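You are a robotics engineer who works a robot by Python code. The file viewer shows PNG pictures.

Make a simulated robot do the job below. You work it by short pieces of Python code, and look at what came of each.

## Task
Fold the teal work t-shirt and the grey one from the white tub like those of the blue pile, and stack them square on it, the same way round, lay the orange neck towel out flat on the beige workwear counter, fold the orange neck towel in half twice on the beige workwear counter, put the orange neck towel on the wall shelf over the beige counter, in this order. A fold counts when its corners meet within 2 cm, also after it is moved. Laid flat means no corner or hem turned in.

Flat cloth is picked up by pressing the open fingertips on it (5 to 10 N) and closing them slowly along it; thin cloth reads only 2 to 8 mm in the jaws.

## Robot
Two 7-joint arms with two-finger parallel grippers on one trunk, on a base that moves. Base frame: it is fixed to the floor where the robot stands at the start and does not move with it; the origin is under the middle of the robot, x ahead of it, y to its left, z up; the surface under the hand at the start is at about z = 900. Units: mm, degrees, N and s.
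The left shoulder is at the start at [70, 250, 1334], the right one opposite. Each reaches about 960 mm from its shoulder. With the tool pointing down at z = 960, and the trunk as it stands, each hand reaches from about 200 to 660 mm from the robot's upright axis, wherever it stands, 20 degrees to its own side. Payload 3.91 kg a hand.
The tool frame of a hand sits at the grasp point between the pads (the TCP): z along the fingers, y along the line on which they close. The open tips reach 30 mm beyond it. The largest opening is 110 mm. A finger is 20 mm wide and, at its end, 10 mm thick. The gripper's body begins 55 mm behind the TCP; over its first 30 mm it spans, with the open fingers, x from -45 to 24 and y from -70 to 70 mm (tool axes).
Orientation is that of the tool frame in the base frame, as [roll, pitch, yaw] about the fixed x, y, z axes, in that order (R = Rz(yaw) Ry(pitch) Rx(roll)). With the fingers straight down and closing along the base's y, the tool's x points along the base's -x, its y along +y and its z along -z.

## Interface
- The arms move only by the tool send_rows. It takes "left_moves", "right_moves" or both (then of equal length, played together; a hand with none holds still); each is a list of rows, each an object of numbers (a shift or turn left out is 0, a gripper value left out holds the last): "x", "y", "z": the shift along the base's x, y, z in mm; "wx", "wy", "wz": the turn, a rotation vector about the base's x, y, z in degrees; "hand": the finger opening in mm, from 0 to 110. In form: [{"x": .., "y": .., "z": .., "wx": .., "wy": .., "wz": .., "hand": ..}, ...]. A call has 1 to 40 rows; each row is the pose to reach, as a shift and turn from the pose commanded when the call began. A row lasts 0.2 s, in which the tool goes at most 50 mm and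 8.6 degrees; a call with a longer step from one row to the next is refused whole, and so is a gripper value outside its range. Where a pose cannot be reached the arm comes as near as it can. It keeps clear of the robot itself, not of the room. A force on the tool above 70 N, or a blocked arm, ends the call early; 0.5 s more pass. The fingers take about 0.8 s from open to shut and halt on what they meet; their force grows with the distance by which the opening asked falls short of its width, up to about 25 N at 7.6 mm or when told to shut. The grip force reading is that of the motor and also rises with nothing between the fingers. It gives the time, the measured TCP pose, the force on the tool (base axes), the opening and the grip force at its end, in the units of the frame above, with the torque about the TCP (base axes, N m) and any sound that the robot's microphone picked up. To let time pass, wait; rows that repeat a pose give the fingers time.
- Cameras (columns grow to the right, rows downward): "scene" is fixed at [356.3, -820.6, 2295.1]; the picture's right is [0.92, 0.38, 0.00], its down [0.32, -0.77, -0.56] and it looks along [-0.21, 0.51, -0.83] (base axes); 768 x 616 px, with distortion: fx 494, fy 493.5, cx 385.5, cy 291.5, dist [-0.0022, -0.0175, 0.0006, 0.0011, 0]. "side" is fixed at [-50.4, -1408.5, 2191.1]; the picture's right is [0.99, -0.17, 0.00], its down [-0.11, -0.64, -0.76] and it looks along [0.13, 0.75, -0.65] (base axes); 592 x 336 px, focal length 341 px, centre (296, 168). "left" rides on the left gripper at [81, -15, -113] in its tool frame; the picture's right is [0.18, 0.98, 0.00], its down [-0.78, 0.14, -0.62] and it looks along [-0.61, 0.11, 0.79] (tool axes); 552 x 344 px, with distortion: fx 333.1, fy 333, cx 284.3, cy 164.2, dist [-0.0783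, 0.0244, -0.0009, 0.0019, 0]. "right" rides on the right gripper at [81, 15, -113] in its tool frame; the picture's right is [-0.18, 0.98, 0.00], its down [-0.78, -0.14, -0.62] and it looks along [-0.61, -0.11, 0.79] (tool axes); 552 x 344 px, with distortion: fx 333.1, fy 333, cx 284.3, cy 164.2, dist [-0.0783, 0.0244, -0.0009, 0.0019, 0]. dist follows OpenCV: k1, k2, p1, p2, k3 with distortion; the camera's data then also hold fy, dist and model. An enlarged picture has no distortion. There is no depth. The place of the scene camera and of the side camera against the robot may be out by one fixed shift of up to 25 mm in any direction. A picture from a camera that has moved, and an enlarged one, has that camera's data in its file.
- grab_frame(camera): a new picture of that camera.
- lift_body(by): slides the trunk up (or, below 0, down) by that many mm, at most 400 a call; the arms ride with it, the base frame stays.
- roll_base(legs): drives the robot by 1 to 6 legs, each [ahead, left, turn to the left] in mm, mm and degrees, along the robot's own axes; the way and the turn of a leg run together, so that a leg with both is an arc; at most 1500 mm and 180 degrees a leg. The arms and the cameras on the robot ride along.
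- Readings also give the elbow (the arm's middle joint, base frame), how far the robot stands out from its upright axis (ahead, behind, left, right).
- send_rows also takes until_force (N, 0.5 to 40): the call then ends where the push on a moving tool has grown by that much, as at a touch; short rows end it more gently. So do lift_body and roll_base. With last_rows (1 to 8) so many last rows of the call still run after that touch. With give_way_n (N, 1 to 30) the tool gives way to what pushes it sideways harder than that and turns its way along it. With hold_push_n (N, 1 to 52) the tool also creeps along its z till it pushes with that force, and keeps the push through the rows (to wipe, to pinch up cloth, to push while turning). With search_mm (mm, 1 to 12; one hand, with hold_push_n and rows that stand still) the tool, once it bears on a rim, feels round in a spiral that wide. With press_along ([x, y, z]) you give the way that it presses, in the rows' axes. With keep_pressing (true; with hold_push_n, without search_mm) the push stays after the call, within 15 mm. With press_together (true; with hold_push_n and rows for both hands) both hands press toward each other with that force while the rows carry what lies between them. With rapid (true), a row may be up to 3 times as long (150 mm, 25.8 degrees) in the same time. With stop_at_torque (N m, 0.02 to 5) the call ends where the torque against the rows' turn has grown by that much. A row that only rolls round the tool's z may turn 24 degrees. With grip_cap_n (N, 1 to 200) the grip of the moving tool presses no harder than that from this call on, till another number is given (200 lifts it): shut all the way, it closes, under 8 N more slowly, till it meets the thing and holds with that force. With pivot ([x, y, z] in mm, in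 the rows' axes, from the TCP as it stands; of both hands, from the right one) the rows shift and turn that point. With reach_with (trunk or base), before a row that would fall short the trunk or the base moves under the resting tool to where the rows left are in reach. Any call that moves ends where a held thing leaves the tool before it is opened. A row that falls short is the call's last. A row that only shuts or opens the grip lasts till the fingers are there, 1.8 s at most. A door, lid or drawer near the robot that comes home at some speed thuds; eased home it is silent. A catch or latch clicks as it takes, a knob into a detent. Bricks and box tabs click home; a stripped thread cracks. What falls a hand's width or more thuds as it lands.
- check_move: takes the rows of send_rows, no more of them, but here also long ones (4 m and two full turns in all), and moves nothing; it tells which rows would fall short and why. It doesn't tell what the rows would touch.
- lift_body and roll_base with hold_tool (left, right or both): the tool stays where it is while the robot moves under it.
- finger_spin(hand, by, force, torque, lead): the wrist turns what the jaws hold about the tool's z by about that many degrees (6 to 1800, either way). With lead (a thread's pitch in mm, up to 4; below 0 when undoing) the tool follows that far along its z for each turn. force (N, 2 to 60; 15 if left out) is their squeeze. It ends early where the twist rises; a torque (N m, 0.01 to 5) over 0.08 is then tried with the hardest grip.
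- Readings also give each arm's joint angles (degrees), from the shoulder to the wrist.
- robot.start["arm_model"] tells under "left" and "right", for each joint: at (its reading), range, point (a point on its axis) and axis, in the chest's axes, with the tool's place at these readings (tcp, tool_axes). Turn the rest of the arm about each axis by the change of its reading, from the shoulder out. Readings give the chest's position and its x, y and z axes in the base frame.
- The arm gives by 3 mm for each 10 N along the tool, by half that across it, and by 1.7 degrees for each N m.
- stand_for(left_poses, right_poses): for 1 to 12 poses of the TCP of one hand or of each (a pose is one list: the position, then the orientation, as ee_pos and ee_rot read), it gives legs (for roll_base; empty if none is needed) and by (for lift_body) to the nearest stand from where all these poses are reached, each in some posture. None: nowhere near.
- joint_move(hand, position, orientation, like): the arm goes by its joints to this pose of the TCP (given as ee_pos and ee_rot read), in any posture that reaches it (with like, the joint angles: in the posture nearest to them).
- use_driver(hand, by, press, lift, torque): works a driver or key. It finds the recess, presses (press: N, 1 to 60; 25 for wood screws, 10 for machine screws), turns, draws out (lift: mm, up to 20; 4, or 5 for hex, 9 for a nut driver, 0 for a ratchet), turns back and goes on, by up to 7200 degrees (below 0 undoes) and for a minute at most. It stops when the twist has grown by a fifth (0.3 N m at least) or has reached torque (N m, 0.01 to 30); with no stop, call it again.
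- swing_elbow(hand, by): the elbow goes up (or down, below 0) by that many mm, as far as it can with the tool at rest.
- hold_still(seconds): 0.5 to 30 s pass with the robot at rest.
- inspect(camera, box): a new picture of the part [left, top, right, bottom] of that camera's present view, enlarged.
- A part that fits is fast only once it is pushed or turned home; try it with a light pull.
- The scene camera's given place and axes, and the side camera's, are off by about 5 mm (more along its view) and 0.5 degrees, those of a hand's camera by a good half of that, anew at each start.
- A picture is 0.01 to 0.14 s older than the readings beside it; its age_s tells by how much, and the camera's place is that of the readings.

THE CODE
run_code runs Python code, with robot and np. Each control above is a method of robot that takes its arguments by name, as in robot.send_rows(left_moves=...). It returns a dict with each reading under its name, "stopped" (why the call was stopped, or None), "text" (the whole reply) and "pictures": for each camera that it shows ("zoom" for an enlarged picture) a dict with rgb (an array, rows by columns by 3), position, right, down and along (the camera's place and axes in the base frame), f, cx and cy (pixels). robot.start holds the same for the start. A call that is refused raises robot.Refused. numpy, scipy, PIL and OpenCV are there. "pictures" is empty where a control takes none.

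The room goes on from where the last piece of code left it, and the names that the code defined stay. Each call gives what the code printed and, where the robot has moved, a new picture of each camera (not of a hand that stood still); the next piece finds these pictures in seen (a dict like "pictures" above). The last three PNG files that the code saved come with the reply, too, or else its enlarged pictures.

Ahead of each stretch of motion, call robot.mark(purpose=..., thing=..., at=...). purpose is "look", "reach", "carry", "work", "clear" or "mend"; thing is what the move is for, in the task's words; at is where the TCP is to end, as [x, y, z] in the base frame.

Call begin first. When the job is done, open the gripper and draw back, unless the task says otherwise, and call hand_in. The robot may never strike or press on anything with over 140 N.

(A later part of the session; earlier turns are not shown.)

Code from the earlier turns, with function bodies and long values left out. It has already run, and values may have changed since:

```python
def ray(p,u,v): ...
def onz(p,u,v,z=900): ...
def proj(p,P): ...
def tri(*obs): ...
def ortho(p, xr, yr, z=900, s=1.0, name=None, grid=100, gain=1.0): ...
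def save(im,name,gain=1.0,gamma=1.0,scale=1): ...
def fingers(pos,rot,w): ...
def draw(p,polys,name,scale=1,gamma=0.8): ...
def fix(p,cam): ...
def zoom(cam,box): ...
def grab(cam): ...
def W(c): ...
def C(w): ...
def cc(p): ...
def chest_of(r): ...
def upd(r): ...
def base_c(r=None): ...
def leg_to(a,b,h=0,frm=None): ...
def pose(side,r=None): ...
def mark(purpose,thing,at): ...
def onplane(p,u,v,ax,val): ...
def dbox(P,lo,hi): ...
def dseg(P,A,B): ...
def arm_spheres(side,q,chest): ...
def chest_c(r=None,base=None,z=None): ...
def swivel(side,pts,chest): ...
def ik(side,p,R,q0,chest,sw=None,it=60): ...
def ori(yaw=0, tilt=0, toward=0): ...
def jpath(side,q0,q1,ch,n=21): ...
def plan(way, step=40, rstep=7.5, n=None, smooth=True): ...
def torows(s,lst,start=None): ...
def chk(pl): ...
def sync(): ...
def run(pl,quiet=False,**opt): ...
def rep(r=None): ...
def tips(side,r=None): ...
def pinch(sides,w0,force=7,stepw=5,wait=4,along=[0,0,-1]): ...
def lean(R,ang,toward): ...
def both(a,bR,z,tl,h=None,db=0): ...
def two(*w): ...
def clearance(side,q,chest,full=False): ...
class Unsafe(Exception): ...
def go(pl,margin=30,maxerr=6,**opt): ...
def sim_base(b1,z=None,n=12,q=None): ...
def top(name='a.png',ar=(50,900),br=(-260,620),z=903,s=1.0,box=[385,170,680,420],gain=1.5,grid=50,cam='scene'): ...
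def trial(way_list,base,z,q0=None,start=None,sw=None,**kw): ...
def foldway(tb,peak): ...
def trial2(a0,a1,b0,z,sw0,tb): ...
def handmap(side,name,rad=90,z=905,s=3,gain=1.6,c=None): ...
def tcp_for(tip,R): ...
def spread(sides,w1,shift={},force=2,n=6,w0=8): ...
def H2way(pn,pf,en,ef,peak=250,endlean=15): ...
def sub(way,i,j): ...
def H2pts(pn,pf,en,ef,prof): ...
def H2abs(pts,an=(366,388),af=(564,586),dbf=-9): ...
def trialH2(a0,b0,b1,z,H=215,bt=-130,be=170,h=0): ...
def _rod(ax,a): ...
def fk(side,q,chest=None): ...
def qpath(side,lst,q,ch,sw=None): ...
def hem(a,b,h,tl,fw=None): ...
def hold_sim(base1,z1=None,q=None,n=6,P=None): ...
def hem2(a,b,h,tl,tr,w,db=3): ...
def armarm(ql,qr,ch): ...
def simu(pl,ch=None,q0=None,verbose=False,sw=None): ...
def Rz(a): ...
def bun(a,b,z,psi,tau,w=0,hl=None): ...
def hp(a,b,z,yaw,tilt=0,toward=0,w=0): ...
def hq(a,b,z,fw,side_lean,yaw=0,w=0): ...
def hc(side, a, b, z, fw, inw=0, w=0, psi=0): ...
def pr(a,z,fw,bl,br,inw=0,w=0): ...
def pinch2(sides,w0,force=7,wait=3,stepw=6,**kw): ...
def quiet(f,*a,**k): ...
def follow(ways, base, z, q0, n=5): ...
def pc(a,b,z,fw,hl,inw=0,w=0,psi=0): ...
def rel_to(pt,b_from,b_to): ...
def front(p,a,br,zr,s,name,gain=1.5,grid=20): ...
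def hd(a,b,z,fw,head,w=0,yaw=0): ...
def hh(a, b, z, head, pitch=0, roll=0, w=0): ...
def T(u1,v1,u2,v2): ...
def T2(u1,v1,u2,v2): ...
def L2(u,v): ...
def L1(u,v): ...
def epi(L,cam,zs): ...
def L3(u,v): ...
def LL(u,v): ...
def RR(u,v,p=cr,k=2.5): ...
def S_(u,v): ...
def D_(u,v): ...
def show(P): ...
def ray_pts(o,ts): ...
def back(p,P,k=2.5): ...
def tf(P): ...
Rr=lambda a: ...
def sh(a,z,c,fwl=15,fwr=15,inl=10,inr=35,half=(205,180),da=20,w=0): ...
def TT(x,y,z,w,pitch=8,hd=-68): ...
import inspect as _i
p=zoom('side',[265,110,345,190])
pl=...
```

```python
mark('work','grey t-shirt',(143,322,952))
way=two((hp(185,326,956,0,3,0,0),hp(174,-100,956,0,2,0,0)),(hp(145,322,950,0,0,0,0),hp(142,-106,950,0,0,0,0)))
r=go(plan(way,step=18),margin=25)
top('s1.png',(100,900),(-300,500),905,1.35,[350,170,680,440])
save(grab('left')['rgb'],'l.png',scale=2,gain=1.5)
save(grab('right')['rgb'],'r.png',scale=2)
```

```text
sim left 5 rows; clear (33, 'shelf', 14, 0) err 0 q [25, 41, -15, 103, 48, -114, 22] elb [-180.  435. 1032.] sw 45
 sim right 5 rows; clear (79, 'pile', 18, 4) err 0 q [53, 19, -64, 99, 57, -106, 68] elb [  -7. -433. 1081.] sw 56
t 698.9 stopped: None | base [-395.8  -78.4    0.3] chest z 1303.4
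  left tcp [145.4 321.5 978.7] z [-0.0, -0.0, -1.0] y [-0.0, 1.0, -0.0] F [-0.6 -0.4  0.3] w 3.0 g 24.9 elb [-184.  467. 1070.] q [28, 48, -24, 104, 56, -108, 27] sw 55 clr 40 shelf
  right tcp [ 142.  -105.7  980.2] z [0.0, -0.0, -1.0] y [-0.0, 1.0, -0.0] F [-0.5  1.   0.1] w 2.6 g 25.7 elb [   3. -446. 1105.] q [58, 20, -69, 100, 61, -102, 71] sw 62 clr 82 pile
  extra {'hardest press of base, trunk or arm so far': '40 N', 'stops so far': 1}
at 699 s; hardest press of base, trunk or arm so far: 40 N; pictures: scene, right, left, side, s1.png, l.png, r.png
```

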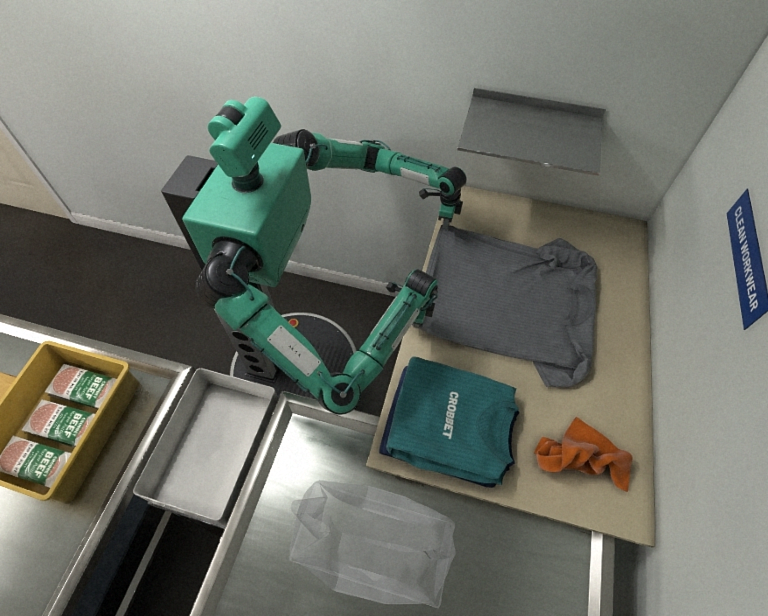

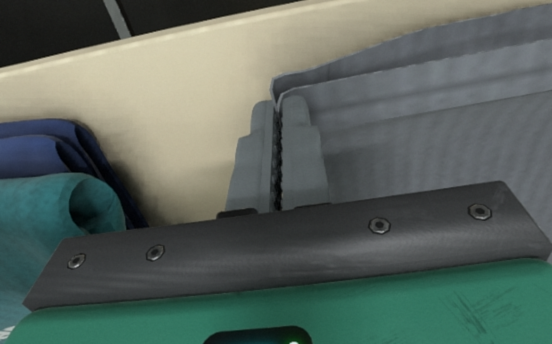

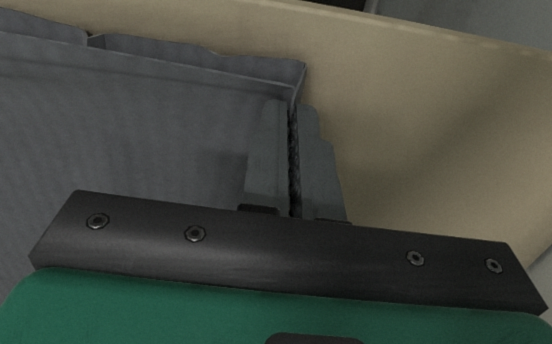

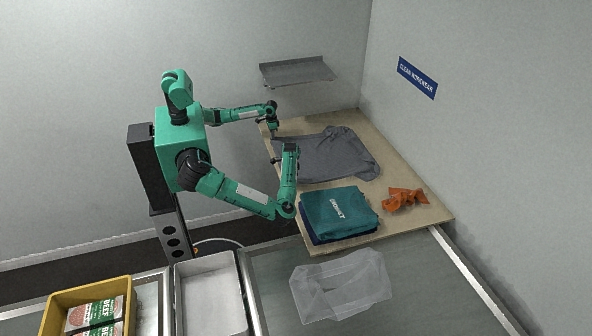

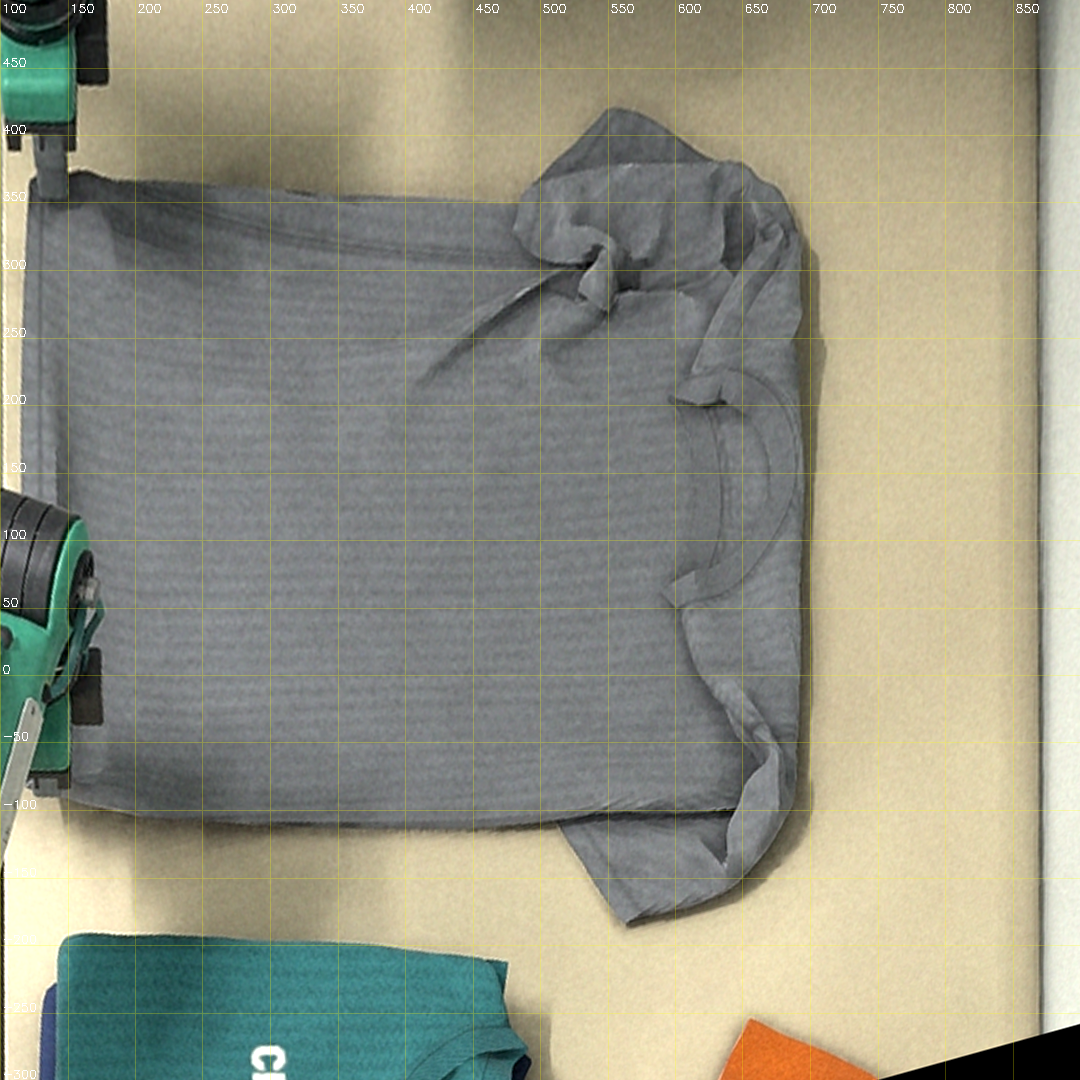

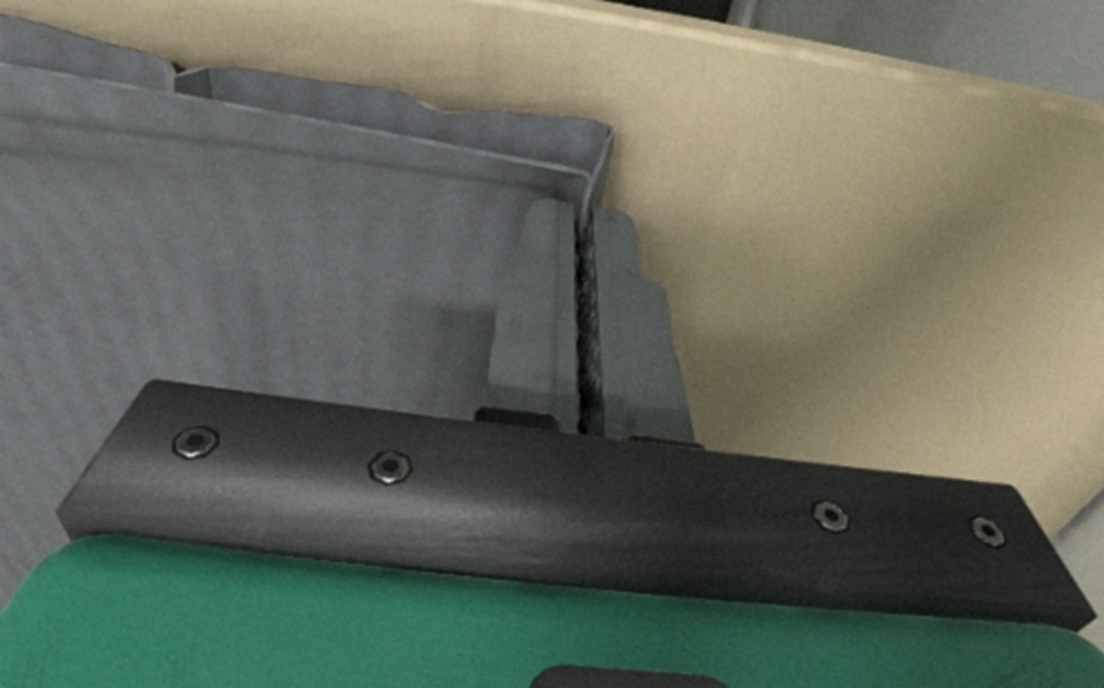

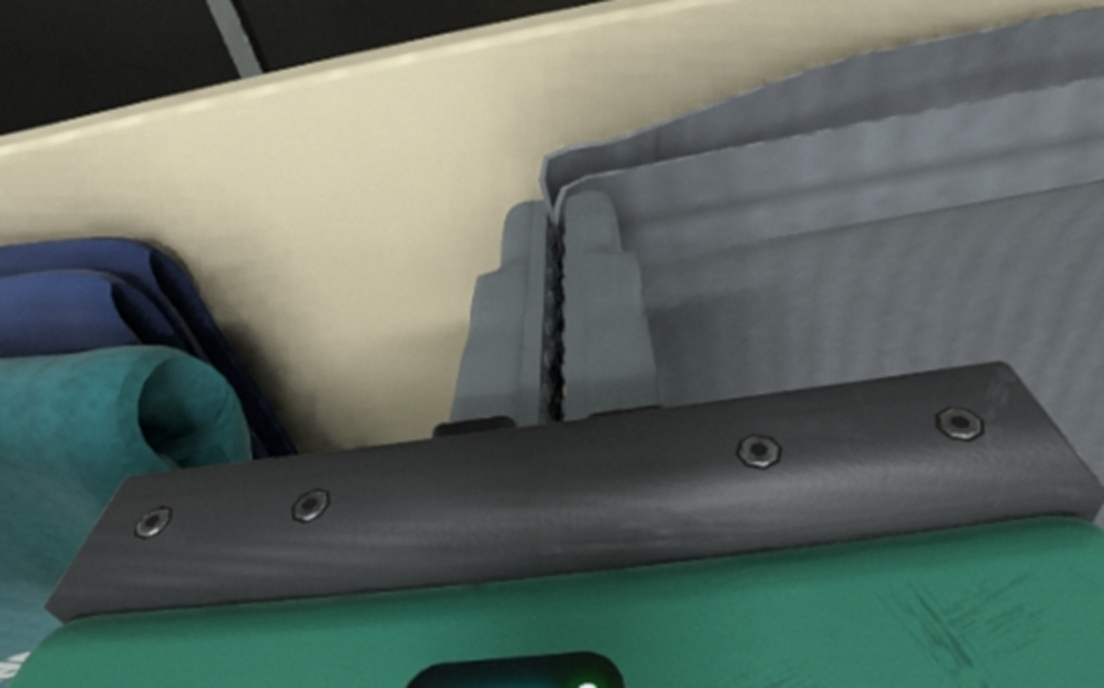

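```python
way=two((hp(146,342,938,0,6,0,0),hp(143,-84,950,0,0,0,0)),(hp(147,362,920,0,8,0,0),hp(143,-63,940,0,0,0,0)),(hp(147,369,908,0,8,0,0),hp(143,-58,911,0,0,0,0)))
pl=plan(way,step=18); o=simu(pl)
print(o['left'] if 'left' in o else o.keys())
print(robot.check_move(**torows(pl))['text'][:600] if False else '')
```

```text
sim left 5 rows; clear (40, 'lwall', 7, 4) err 0 q [19, 52, -19, 103, 53, -93, 22] elb [-230.  490. 1072.] sw 60
 sim right 5 rows; clear (75, 'counter', 18, 4) err 0 q [56, 14, -72, 92, 57, -98, 71] elb [   7. -400. 1089.] sw 61
[ 18.5  52.3 -19.4 102.7  52.6 -92.7  21.6]
at 699 s; hardest press of base, trunk or arm so far: 40 N; pictures: none, as the robot has not moved
```

```python
mark('work','grey t-shirt',(147,369,908))
r=go(plan(two((hp(146,336,940,0,7,0,0),hp(143,-90,950,0,0,0,0))),step=15),margin=25)
r=upd(robot.swing_elbow(hand='left',by=-65)); sync(); rep()
way=two((hp(147,360,921,0,8,0,0),hp(143,-65,940,0,0,0,0)),(hp(147,368,908,0,8,0,0),hp(143,-58,912,0,0,0,0)))
r=go(plan(way,step=14),margin=40)
top('s1.png',(100,900),(-300,500),905,1.35,[350,170,680,440])
save(grab('left')['rgb'],'l.png',scale=2,gain=1.5)
save(grab('right')['rgb'],'r.png',scale=2)
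```

```text
sim left 2 rows; clear (48, 'lwall', 7, 1) err 0 q [23, 51, -21, 106, 53, -99, 26] elb [-210.  482. 1070.] sw 57
 sim right 2 rows; clear (85, 'pile', 18, 0) err 0 q [58, 18, -70, 98, 61, -102, 71] elb [   8. -429. 1105.] sw 62
t 700.0 stopped: None | base [-395.8  -78.4    0.3] chest z 1303.4
  left tcp [142.8 335.7 969.7] z [0.12, -0.0, -0.99] y [0.0, 1.0, 0.0] F [-0.7 -0.2  0.1] w 3.0 g 24.5 elb [-212.  482. 1072.] q [22, 51, -21, 107, 54, -99, 26] sw 57 clr 47 lwall
  right tcp [143.  -90.8 980.3] z [-0.0, 0.01, -1.0] y [-0.0, 1.0, 0.01] F [-0.2  1.1 -0.1] w 2.6 g 25.3 elb [   7. -432. 1104.] q [58, 19, -69, 98, 61, -102, 71] sw 61 clr 90 pile
  extra {'hardest press of base, trunk or arm so far': '40 N', 'stops so far': 1}
t 701.2 stopped: None | base [-395.8  -78.3    0.3] chest z 1302.5
  left tcp [142.1 335.7 969.7] z [0.12, -0.0, -0.99] y [0.0, 1.0, -0.0] F [-0.5 -0.9  0. ] w 3.0 g 24.6 elb [-212.  425. 1012.] q [18, 39, -7, 107, 42, -109, 17] sw 41 clr 54 shelf
  right tcp [142.8 -90.6 980.4] z [-0.0, 0.01, -1.0] y [-0.0, 1.0, 0.01] F [-0.2  0.8  0. ] w 2.6 g 25.4 elb [   7. -432. 1103.] q [58, 18, -69, 99, 61, -102, 71] sw 61 clr 92 pile
  extra {'hardest press of base, trunk or arm so far': '40 N', 'stops so far': 1}
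 sim left 5 rows; clear (63, 'shelf', 14, 0) err 0 q [15, 40, -6, 103, 42, -102, 13] elb [-230.  435. 1011.] sw 44
 sim right 5 rows; clear (76, 'counter', 17, 4) err 0 q [56, 14, -72, 92, 57, -98, 71] elb [   7. -400. 1089.] sw 61
t 703.6 stopped: None | base [-395.8  -78.4    0.3] chest z 1303.2
  left tcp [143.  367.7 938. ] z [0.14, 0.0, -0.99] y [0.0, 1.0, 0.0] F [-0.4 -0.3  0.8] w 3.0 g 24.5 elb [-234.  447. 1024.] q [15, 43, -8, 103, 44, -101, 15] sw 47 clr 74 counter
  right tcp [144.2 -57.9 940.9] z [-0.0, -0.0, -1.0] y [-0.0, 1.0, -0.0] F [-0.5  0.5  0.4] w 2.6 g 24.9 elb [   5. -402. 1088.] q [56, 14, -72, 93, 57, -99, 71] sw 61 clr 77 counter
  extra {'hardest press of base, trunk or arm so far': '40 N', 'stops so far': 1}
at 704 s; hardest press of base, trunk or arm so far: 40 N; pictures: scene, right, left, side, s1.png, l.png, r.png
```

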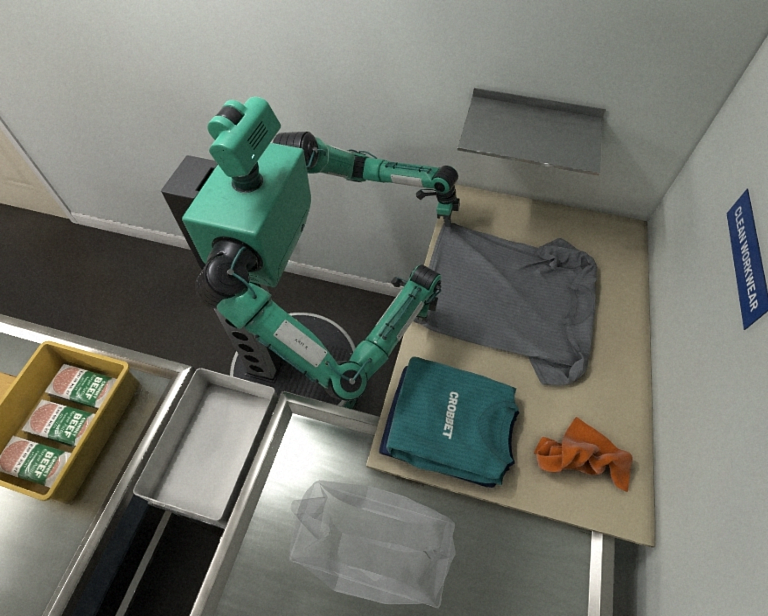

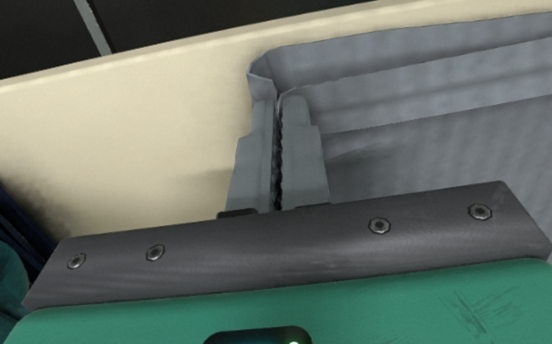

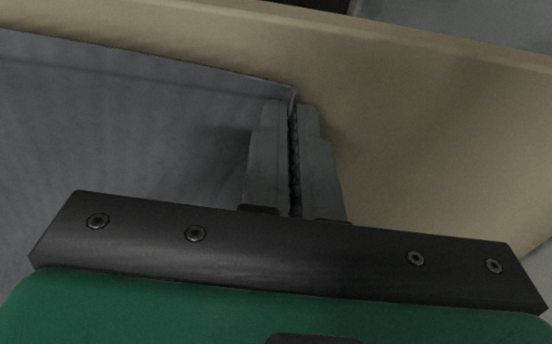

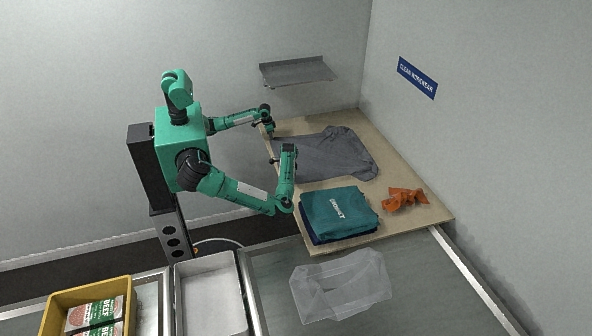

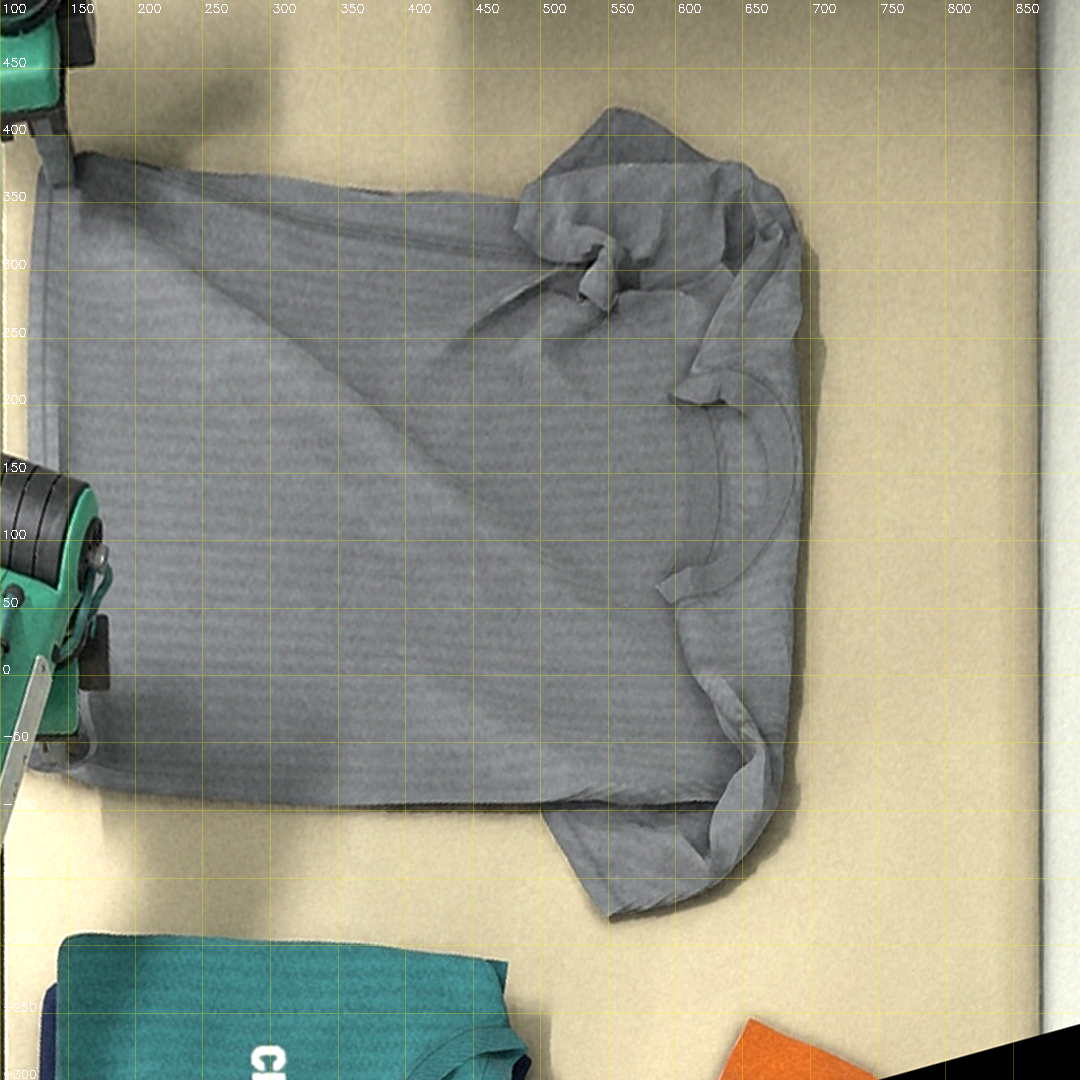

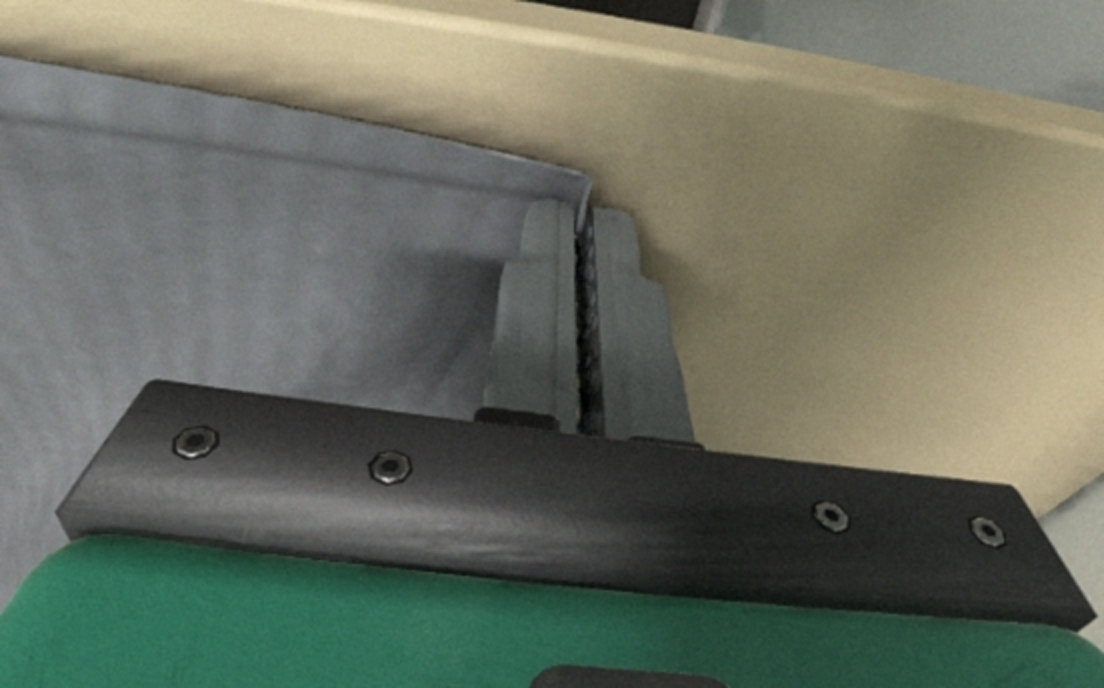

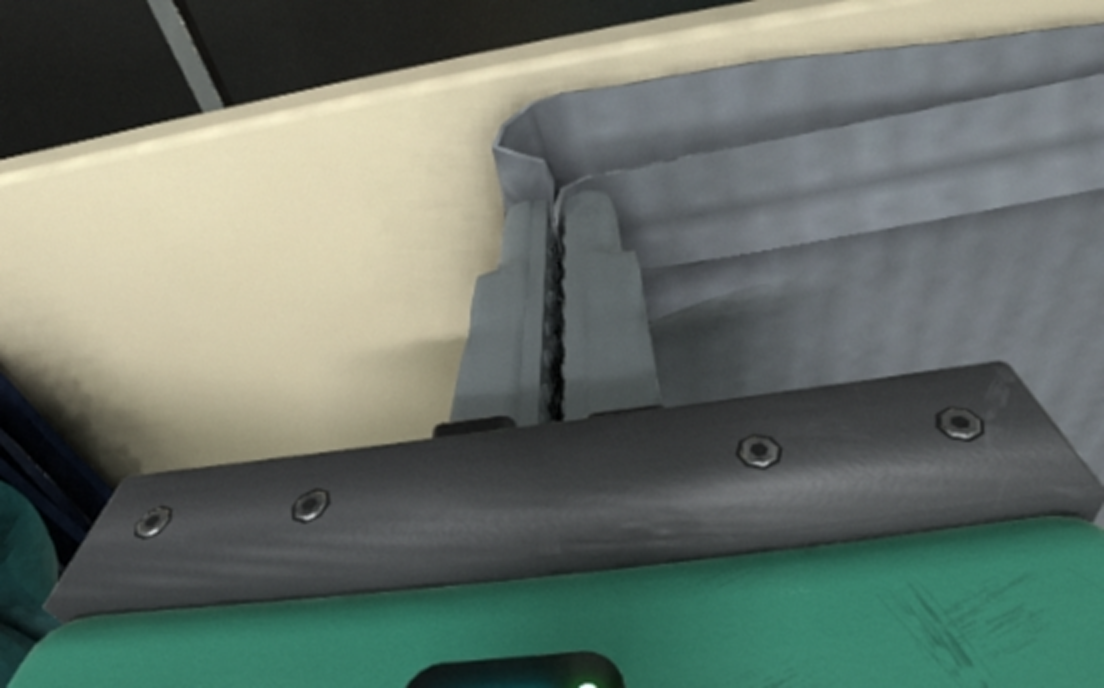

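```python
mark('clear','grey t-shirt',(190,250,1000))
way=two((hp(147,368,909,0,8,0,26),hp(143,-60,911,0,0,0,26)),(hp(147,368,912,0,8,0,30),hp(143,-61,913,0,0,0,30)),(hp(155,362,940,0,12,0,30),hp(150,-62,945,0,5,0,30)),(hp(200,270,985,0,22,0,30),hp(195,-50,995,0,18,0,30)))
r=go(plan(way,step=30),margin=25)
top('s1.png',(100,900),(-300,500),905,1.35,[350,170,680,440])
save(grab('left')['rgb'],'l.png',scale=2,gain=1.5)
save(grab('right')['rgb'],'r.png',scale=2)
```

```text
sim left 6 rows; clear (33, 'shelf', 14, 4) err 0 q [24, 36, -14, 112, 36, -101, 24] elb [-177.  407. 1011.] sw 39
 sim right 6 rows; clear (83, 'counter', 18, 0) err 0 q [63, 14, -73, 98, 47, -98, 74] elb [  30. -400. 1131.] sw 64
t 705.4 stopped: None | base [-395.8  -78.3    0.3] chest z 1302.4
  left tcp [ 188.5  270.3 1013.2] z [0.37, 0.0, -0.93] y [-0.0, 1.0, 0.0] F [-0.4  0.7  0.6] w 30.0 g 0.0 elb [-179.  407. 1011.] q [24, 36, -14, 112, 36, -102, 24] sw 40 clr 45 shelf
  right tcp [ 184.8  -49.8 1024.5] z [0.31, -0.0, -0.95] y [0.0, 1.0, -0.0] F [-0.9 -0.1  1. ] w 30.3 g 0.1 elb [  30. -402. 1132.] q [63, 14, -73, 99, 48, -99, 75] sw 64 clr 128 pile
  extra {'hardest press of base, trunk or arm so far': '40 N', 'stops so far': 1}
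at 705 s; hardest press of base, trunk or arm so far: 40 N; pictures: scene, right, left, side, s1.png, l.png, r.png
```

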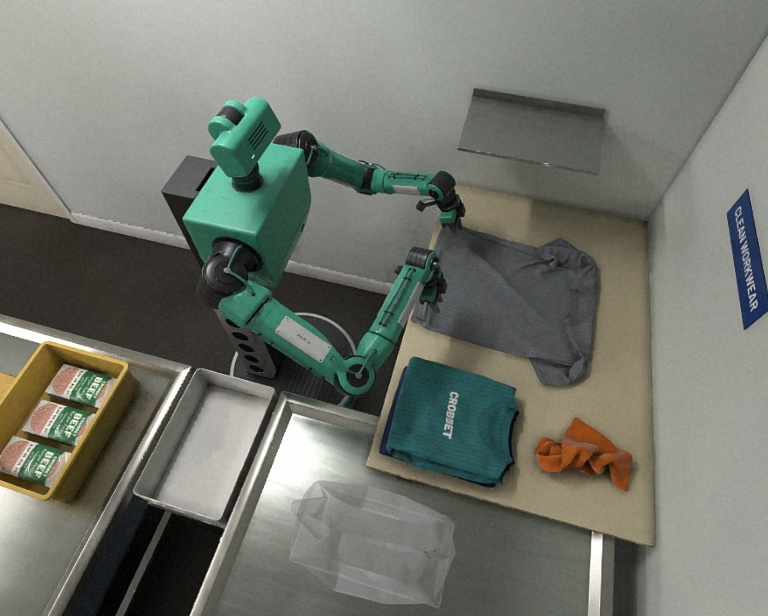

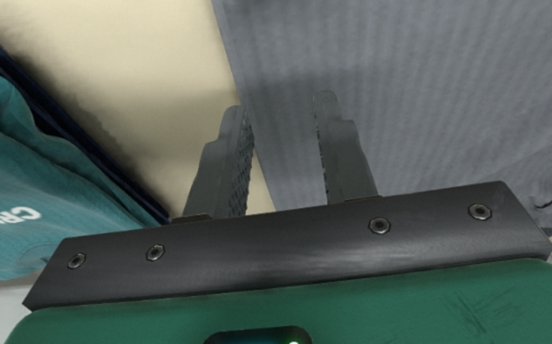

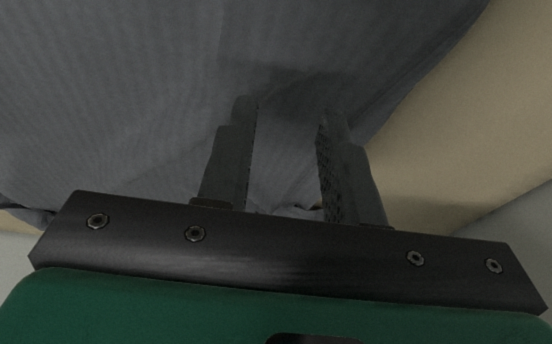

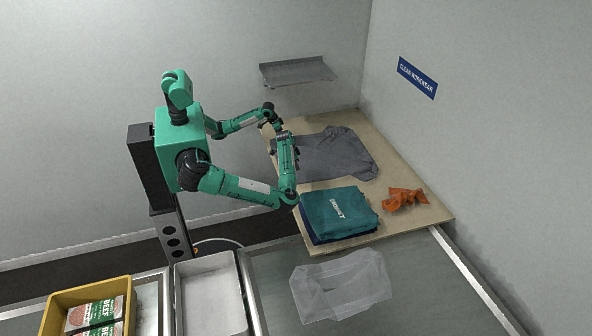

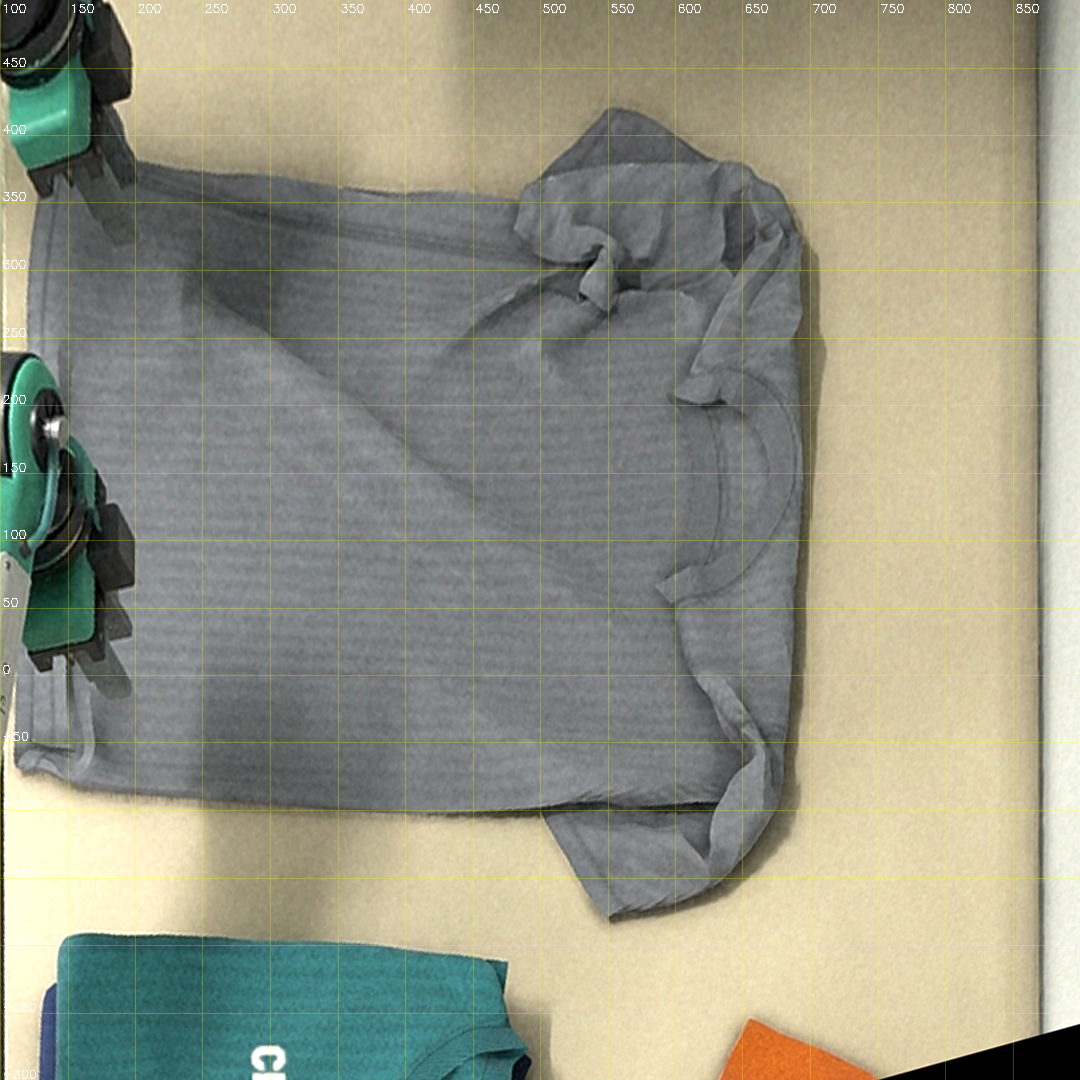

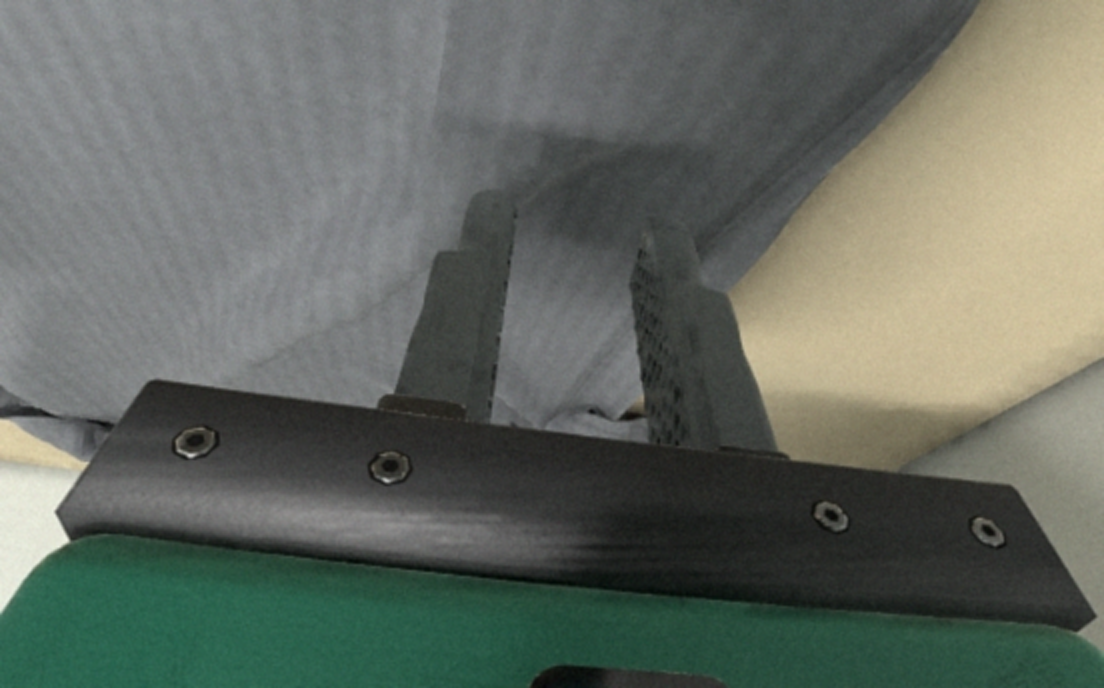

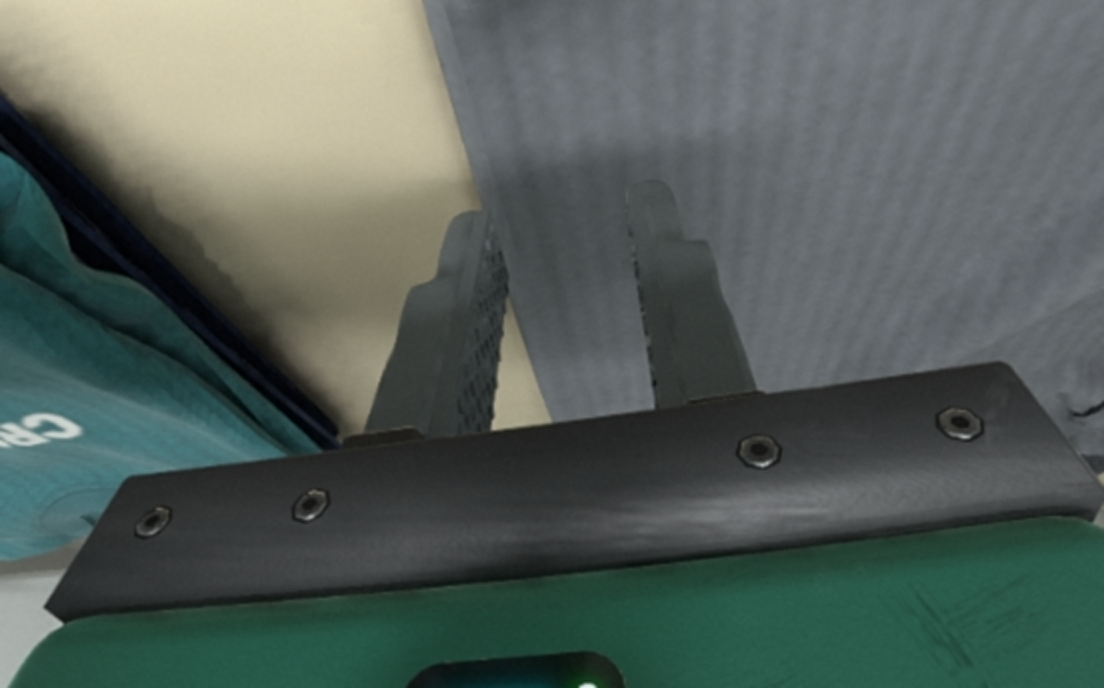

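```python
top('s1.png',(450,760),(130,440),908,3.3,[525,228,610,313],gain=1.7,grid=25)
top('s2.png',(450,760),(-200,110),908,3.3,[520,305,605,390],gain=1.6,grid=25)
p=zoom('side',[310,118,385,185]); save(p['rgb'],'s.png',gain=1.6,scale=2)
```

```text
at 705 s; hardest press of base, trunk or arm so far: 40 N; pictures: s1.png, s2.png, s.png
```

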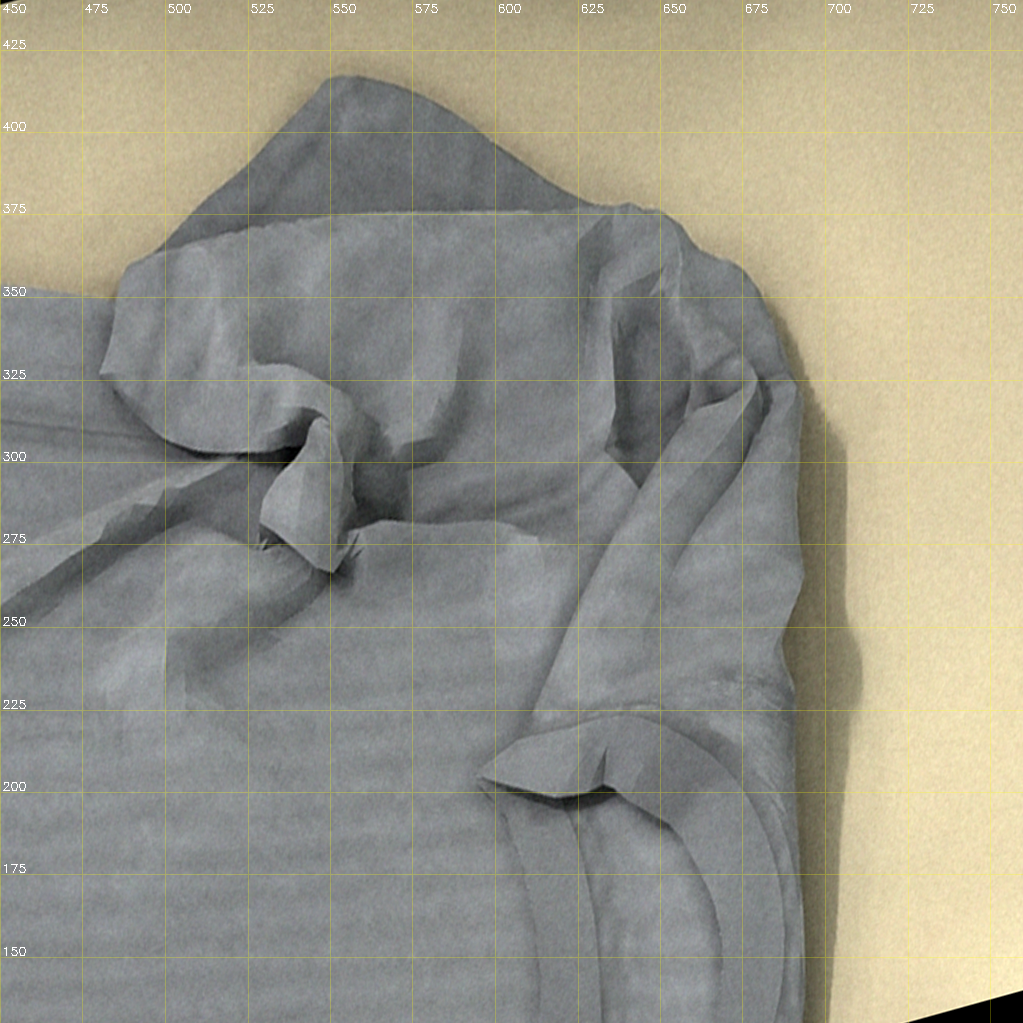

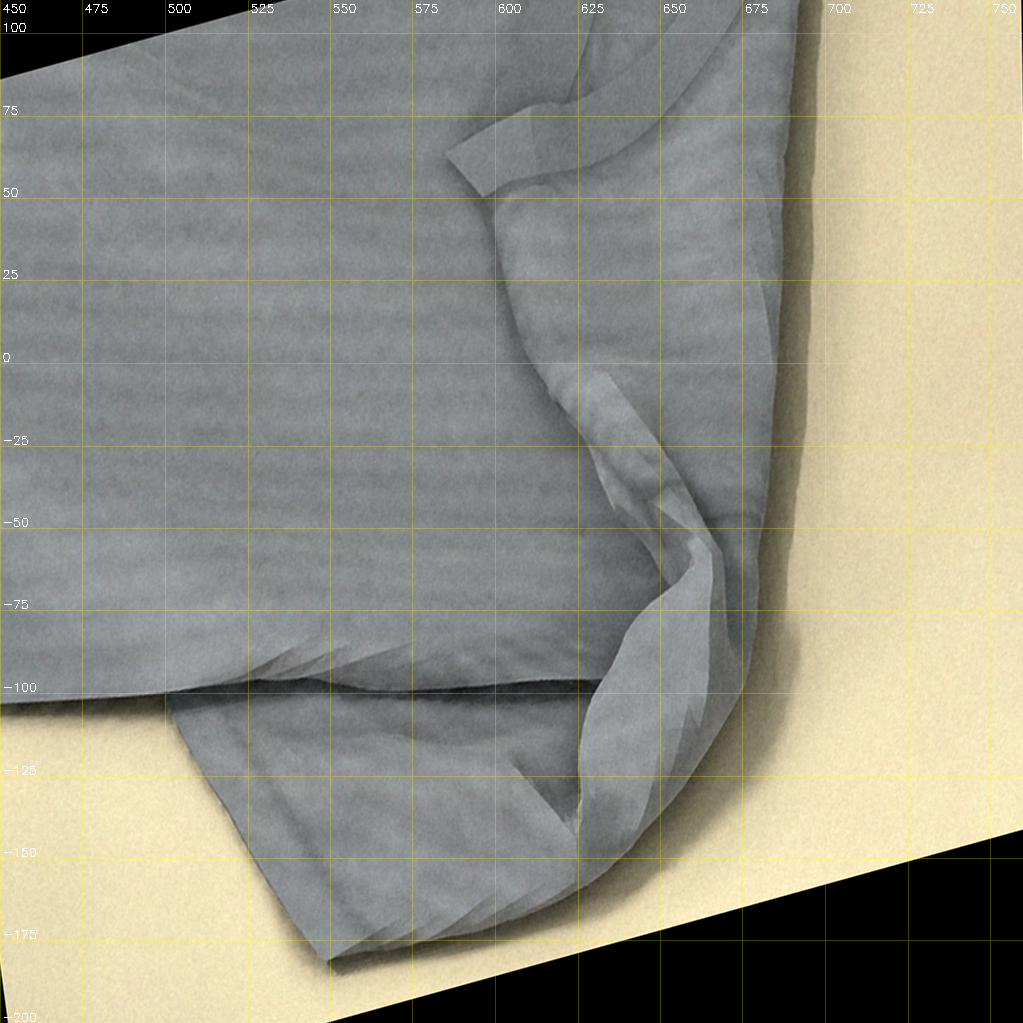

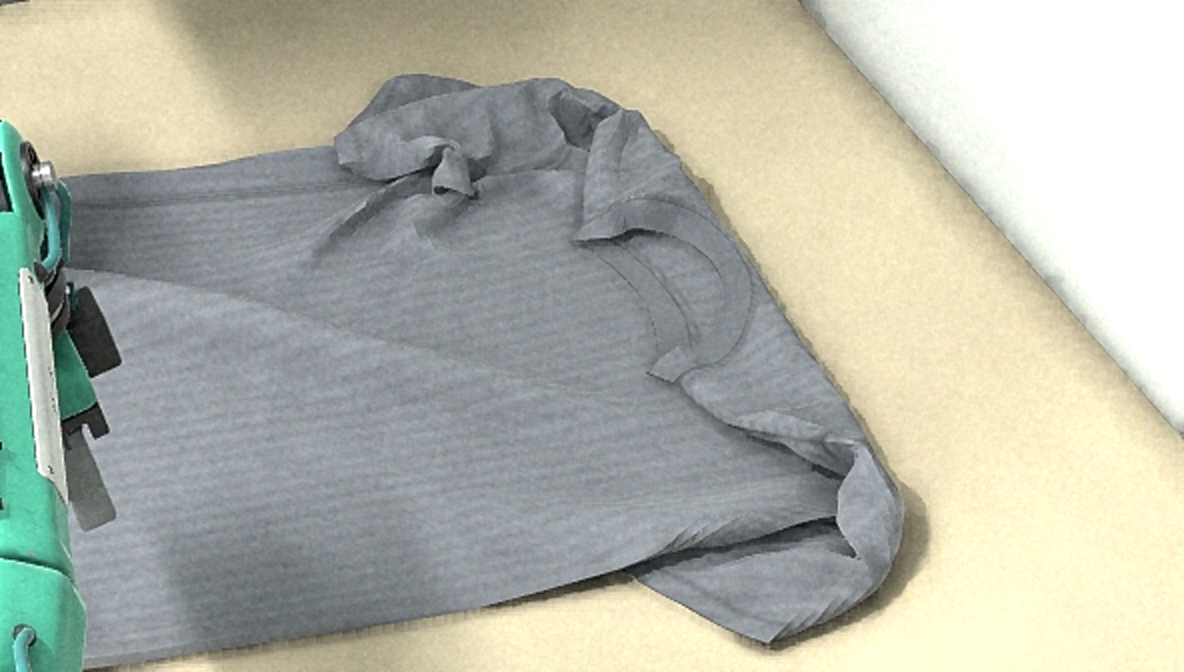

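```python
b0=base_c(); print(b0)
def flipway(aL=622,aR=608,bL=240,bR=25,AL=690,AR=683,z0=906,fw0=12,fw1=15,inl=0,inr=10,w=0,dB=0):
    way=[]
    for t in (0.12,0.3,0.5,0.7,0.88,1.0):
        th=np.pi*t
        L=hc('left',AL-(AL-aL)*np.cos(th),bL+dB*t,z0+(AL-aL)*np.sin(th)*0.9,fw0+(fw1-fw0)*t,inl,w)
        R=hc('right',AR-(AR-aR)*np.cos(th),bR+dB*t,z0+(AR-aR)*np.sin(th)*0.9,fw0+(fw1-fw0)*t,inr,w)
        way.append((L,R))
    return two(*way)
for A0 in (-120,-90):
    d=A0-b0[0]
    print('A0',A0)
    w1=two((hc('left',622-d,240,968,12,0,30),hc('right',608-d,25,968,12,10,30)))
    q=trial([w1],b0,1303)
    sim_base((A0,-78,0),q=q)
    q2=trial([two((hc('left',622,240,906,12,0,30),hc('right',608,25,906,12,10,30))),flipway()],(A0,-78,0),1303,q0=q)
```

```text
[-395.8  -78.3    0.3]
A0 -120
 sim left 13 rows; clear (44, 'shelf', 14, 1) err 0 q [54, 32, -43, 73, 48, -92, -67] elb [ -38.  373. 1113.] sw 52
 sim right 13 rows; clear (122, 'counter', 17, 12) err 0 q [74, 0, -81, 56, 68, -73, -35] elb [  60. -306. 1198.] sw 75
 sim base {'left': (39, 'shelf', 4, np.float64(1.0)), 'right': (121, 'counter', 17, np.float64(0.45))}
 sim left 2 rows; clear (45, 'shelf', 4, 0) err 0 q [51, 31, -44, 69, 46, -85, -68] elb [ 229.  365. 1092.] sw 53
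 sim right 2 rows; clear (60, 'counter', 17, 1) err 0 q [70, -2, -83, 50, 66, -68, -38] elb [ 325. -292. 1170.] sw 75
 sim left 6 rows; clear (38, 'shelf', 4, 1) err 8 q [75, 6, -46, 3, 47, -62, -94] elb [ 338.  199. 1214.] sw -133
 sim right 6 rows; clear (47, 'counter', 17, 5) err 74 q [74, -21, -79, 3, 75, -58, -68] elb [ 302. -166. 1203.] sw -107
A0 -90
 sim left 13 rows; clear (45, 'shelf', 14, 1) err 0 q [51, 35, -42, 80, 49, -93, -64] elb [ -58.  391. 1104.] sw 53
 sim right 13 rows; clear (122, 'counter', 17, 12) err 0 q [74, 3, -82, 64, 67, -74, -30] elb [  59. -326. 1194.] sw 76
 sim base {'left': (35, 'shelf', 4, np.float64(1.0)), 'right': (121, 'counter', 17, np.float64(0.45))}
 sim left 2 rows; clear (41, 'shelf', 4, 0) err 0 q [47, 34, -43, 77, 47, -87, -65] elb [ 237.  385. 1083.] sw 55
 sim right 2 rows; clear (60, 'counter', 17, 1) err 0 q [69, 1, -85, 59, 65, -69, -31] elb [ 354. -316. 1165.] sw 76
 sim left 6 rows; clear (36, 'shelf', 4, 2) err 0 q [64, 17, -45, 34, 45, -73, -82] elb [ 333.  275. 1148.] sw 49
 sim right 6 rows; clear (54, 'counter', 17, 5) err 45 q [73, -15, -82, 17, 73, -59, -59] elb [ 344. -205. 1195.] sw 75
at 705 s; hardest press of base, trunk or arm so far: 40 N; pictures: none, as the robot has not moved
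```

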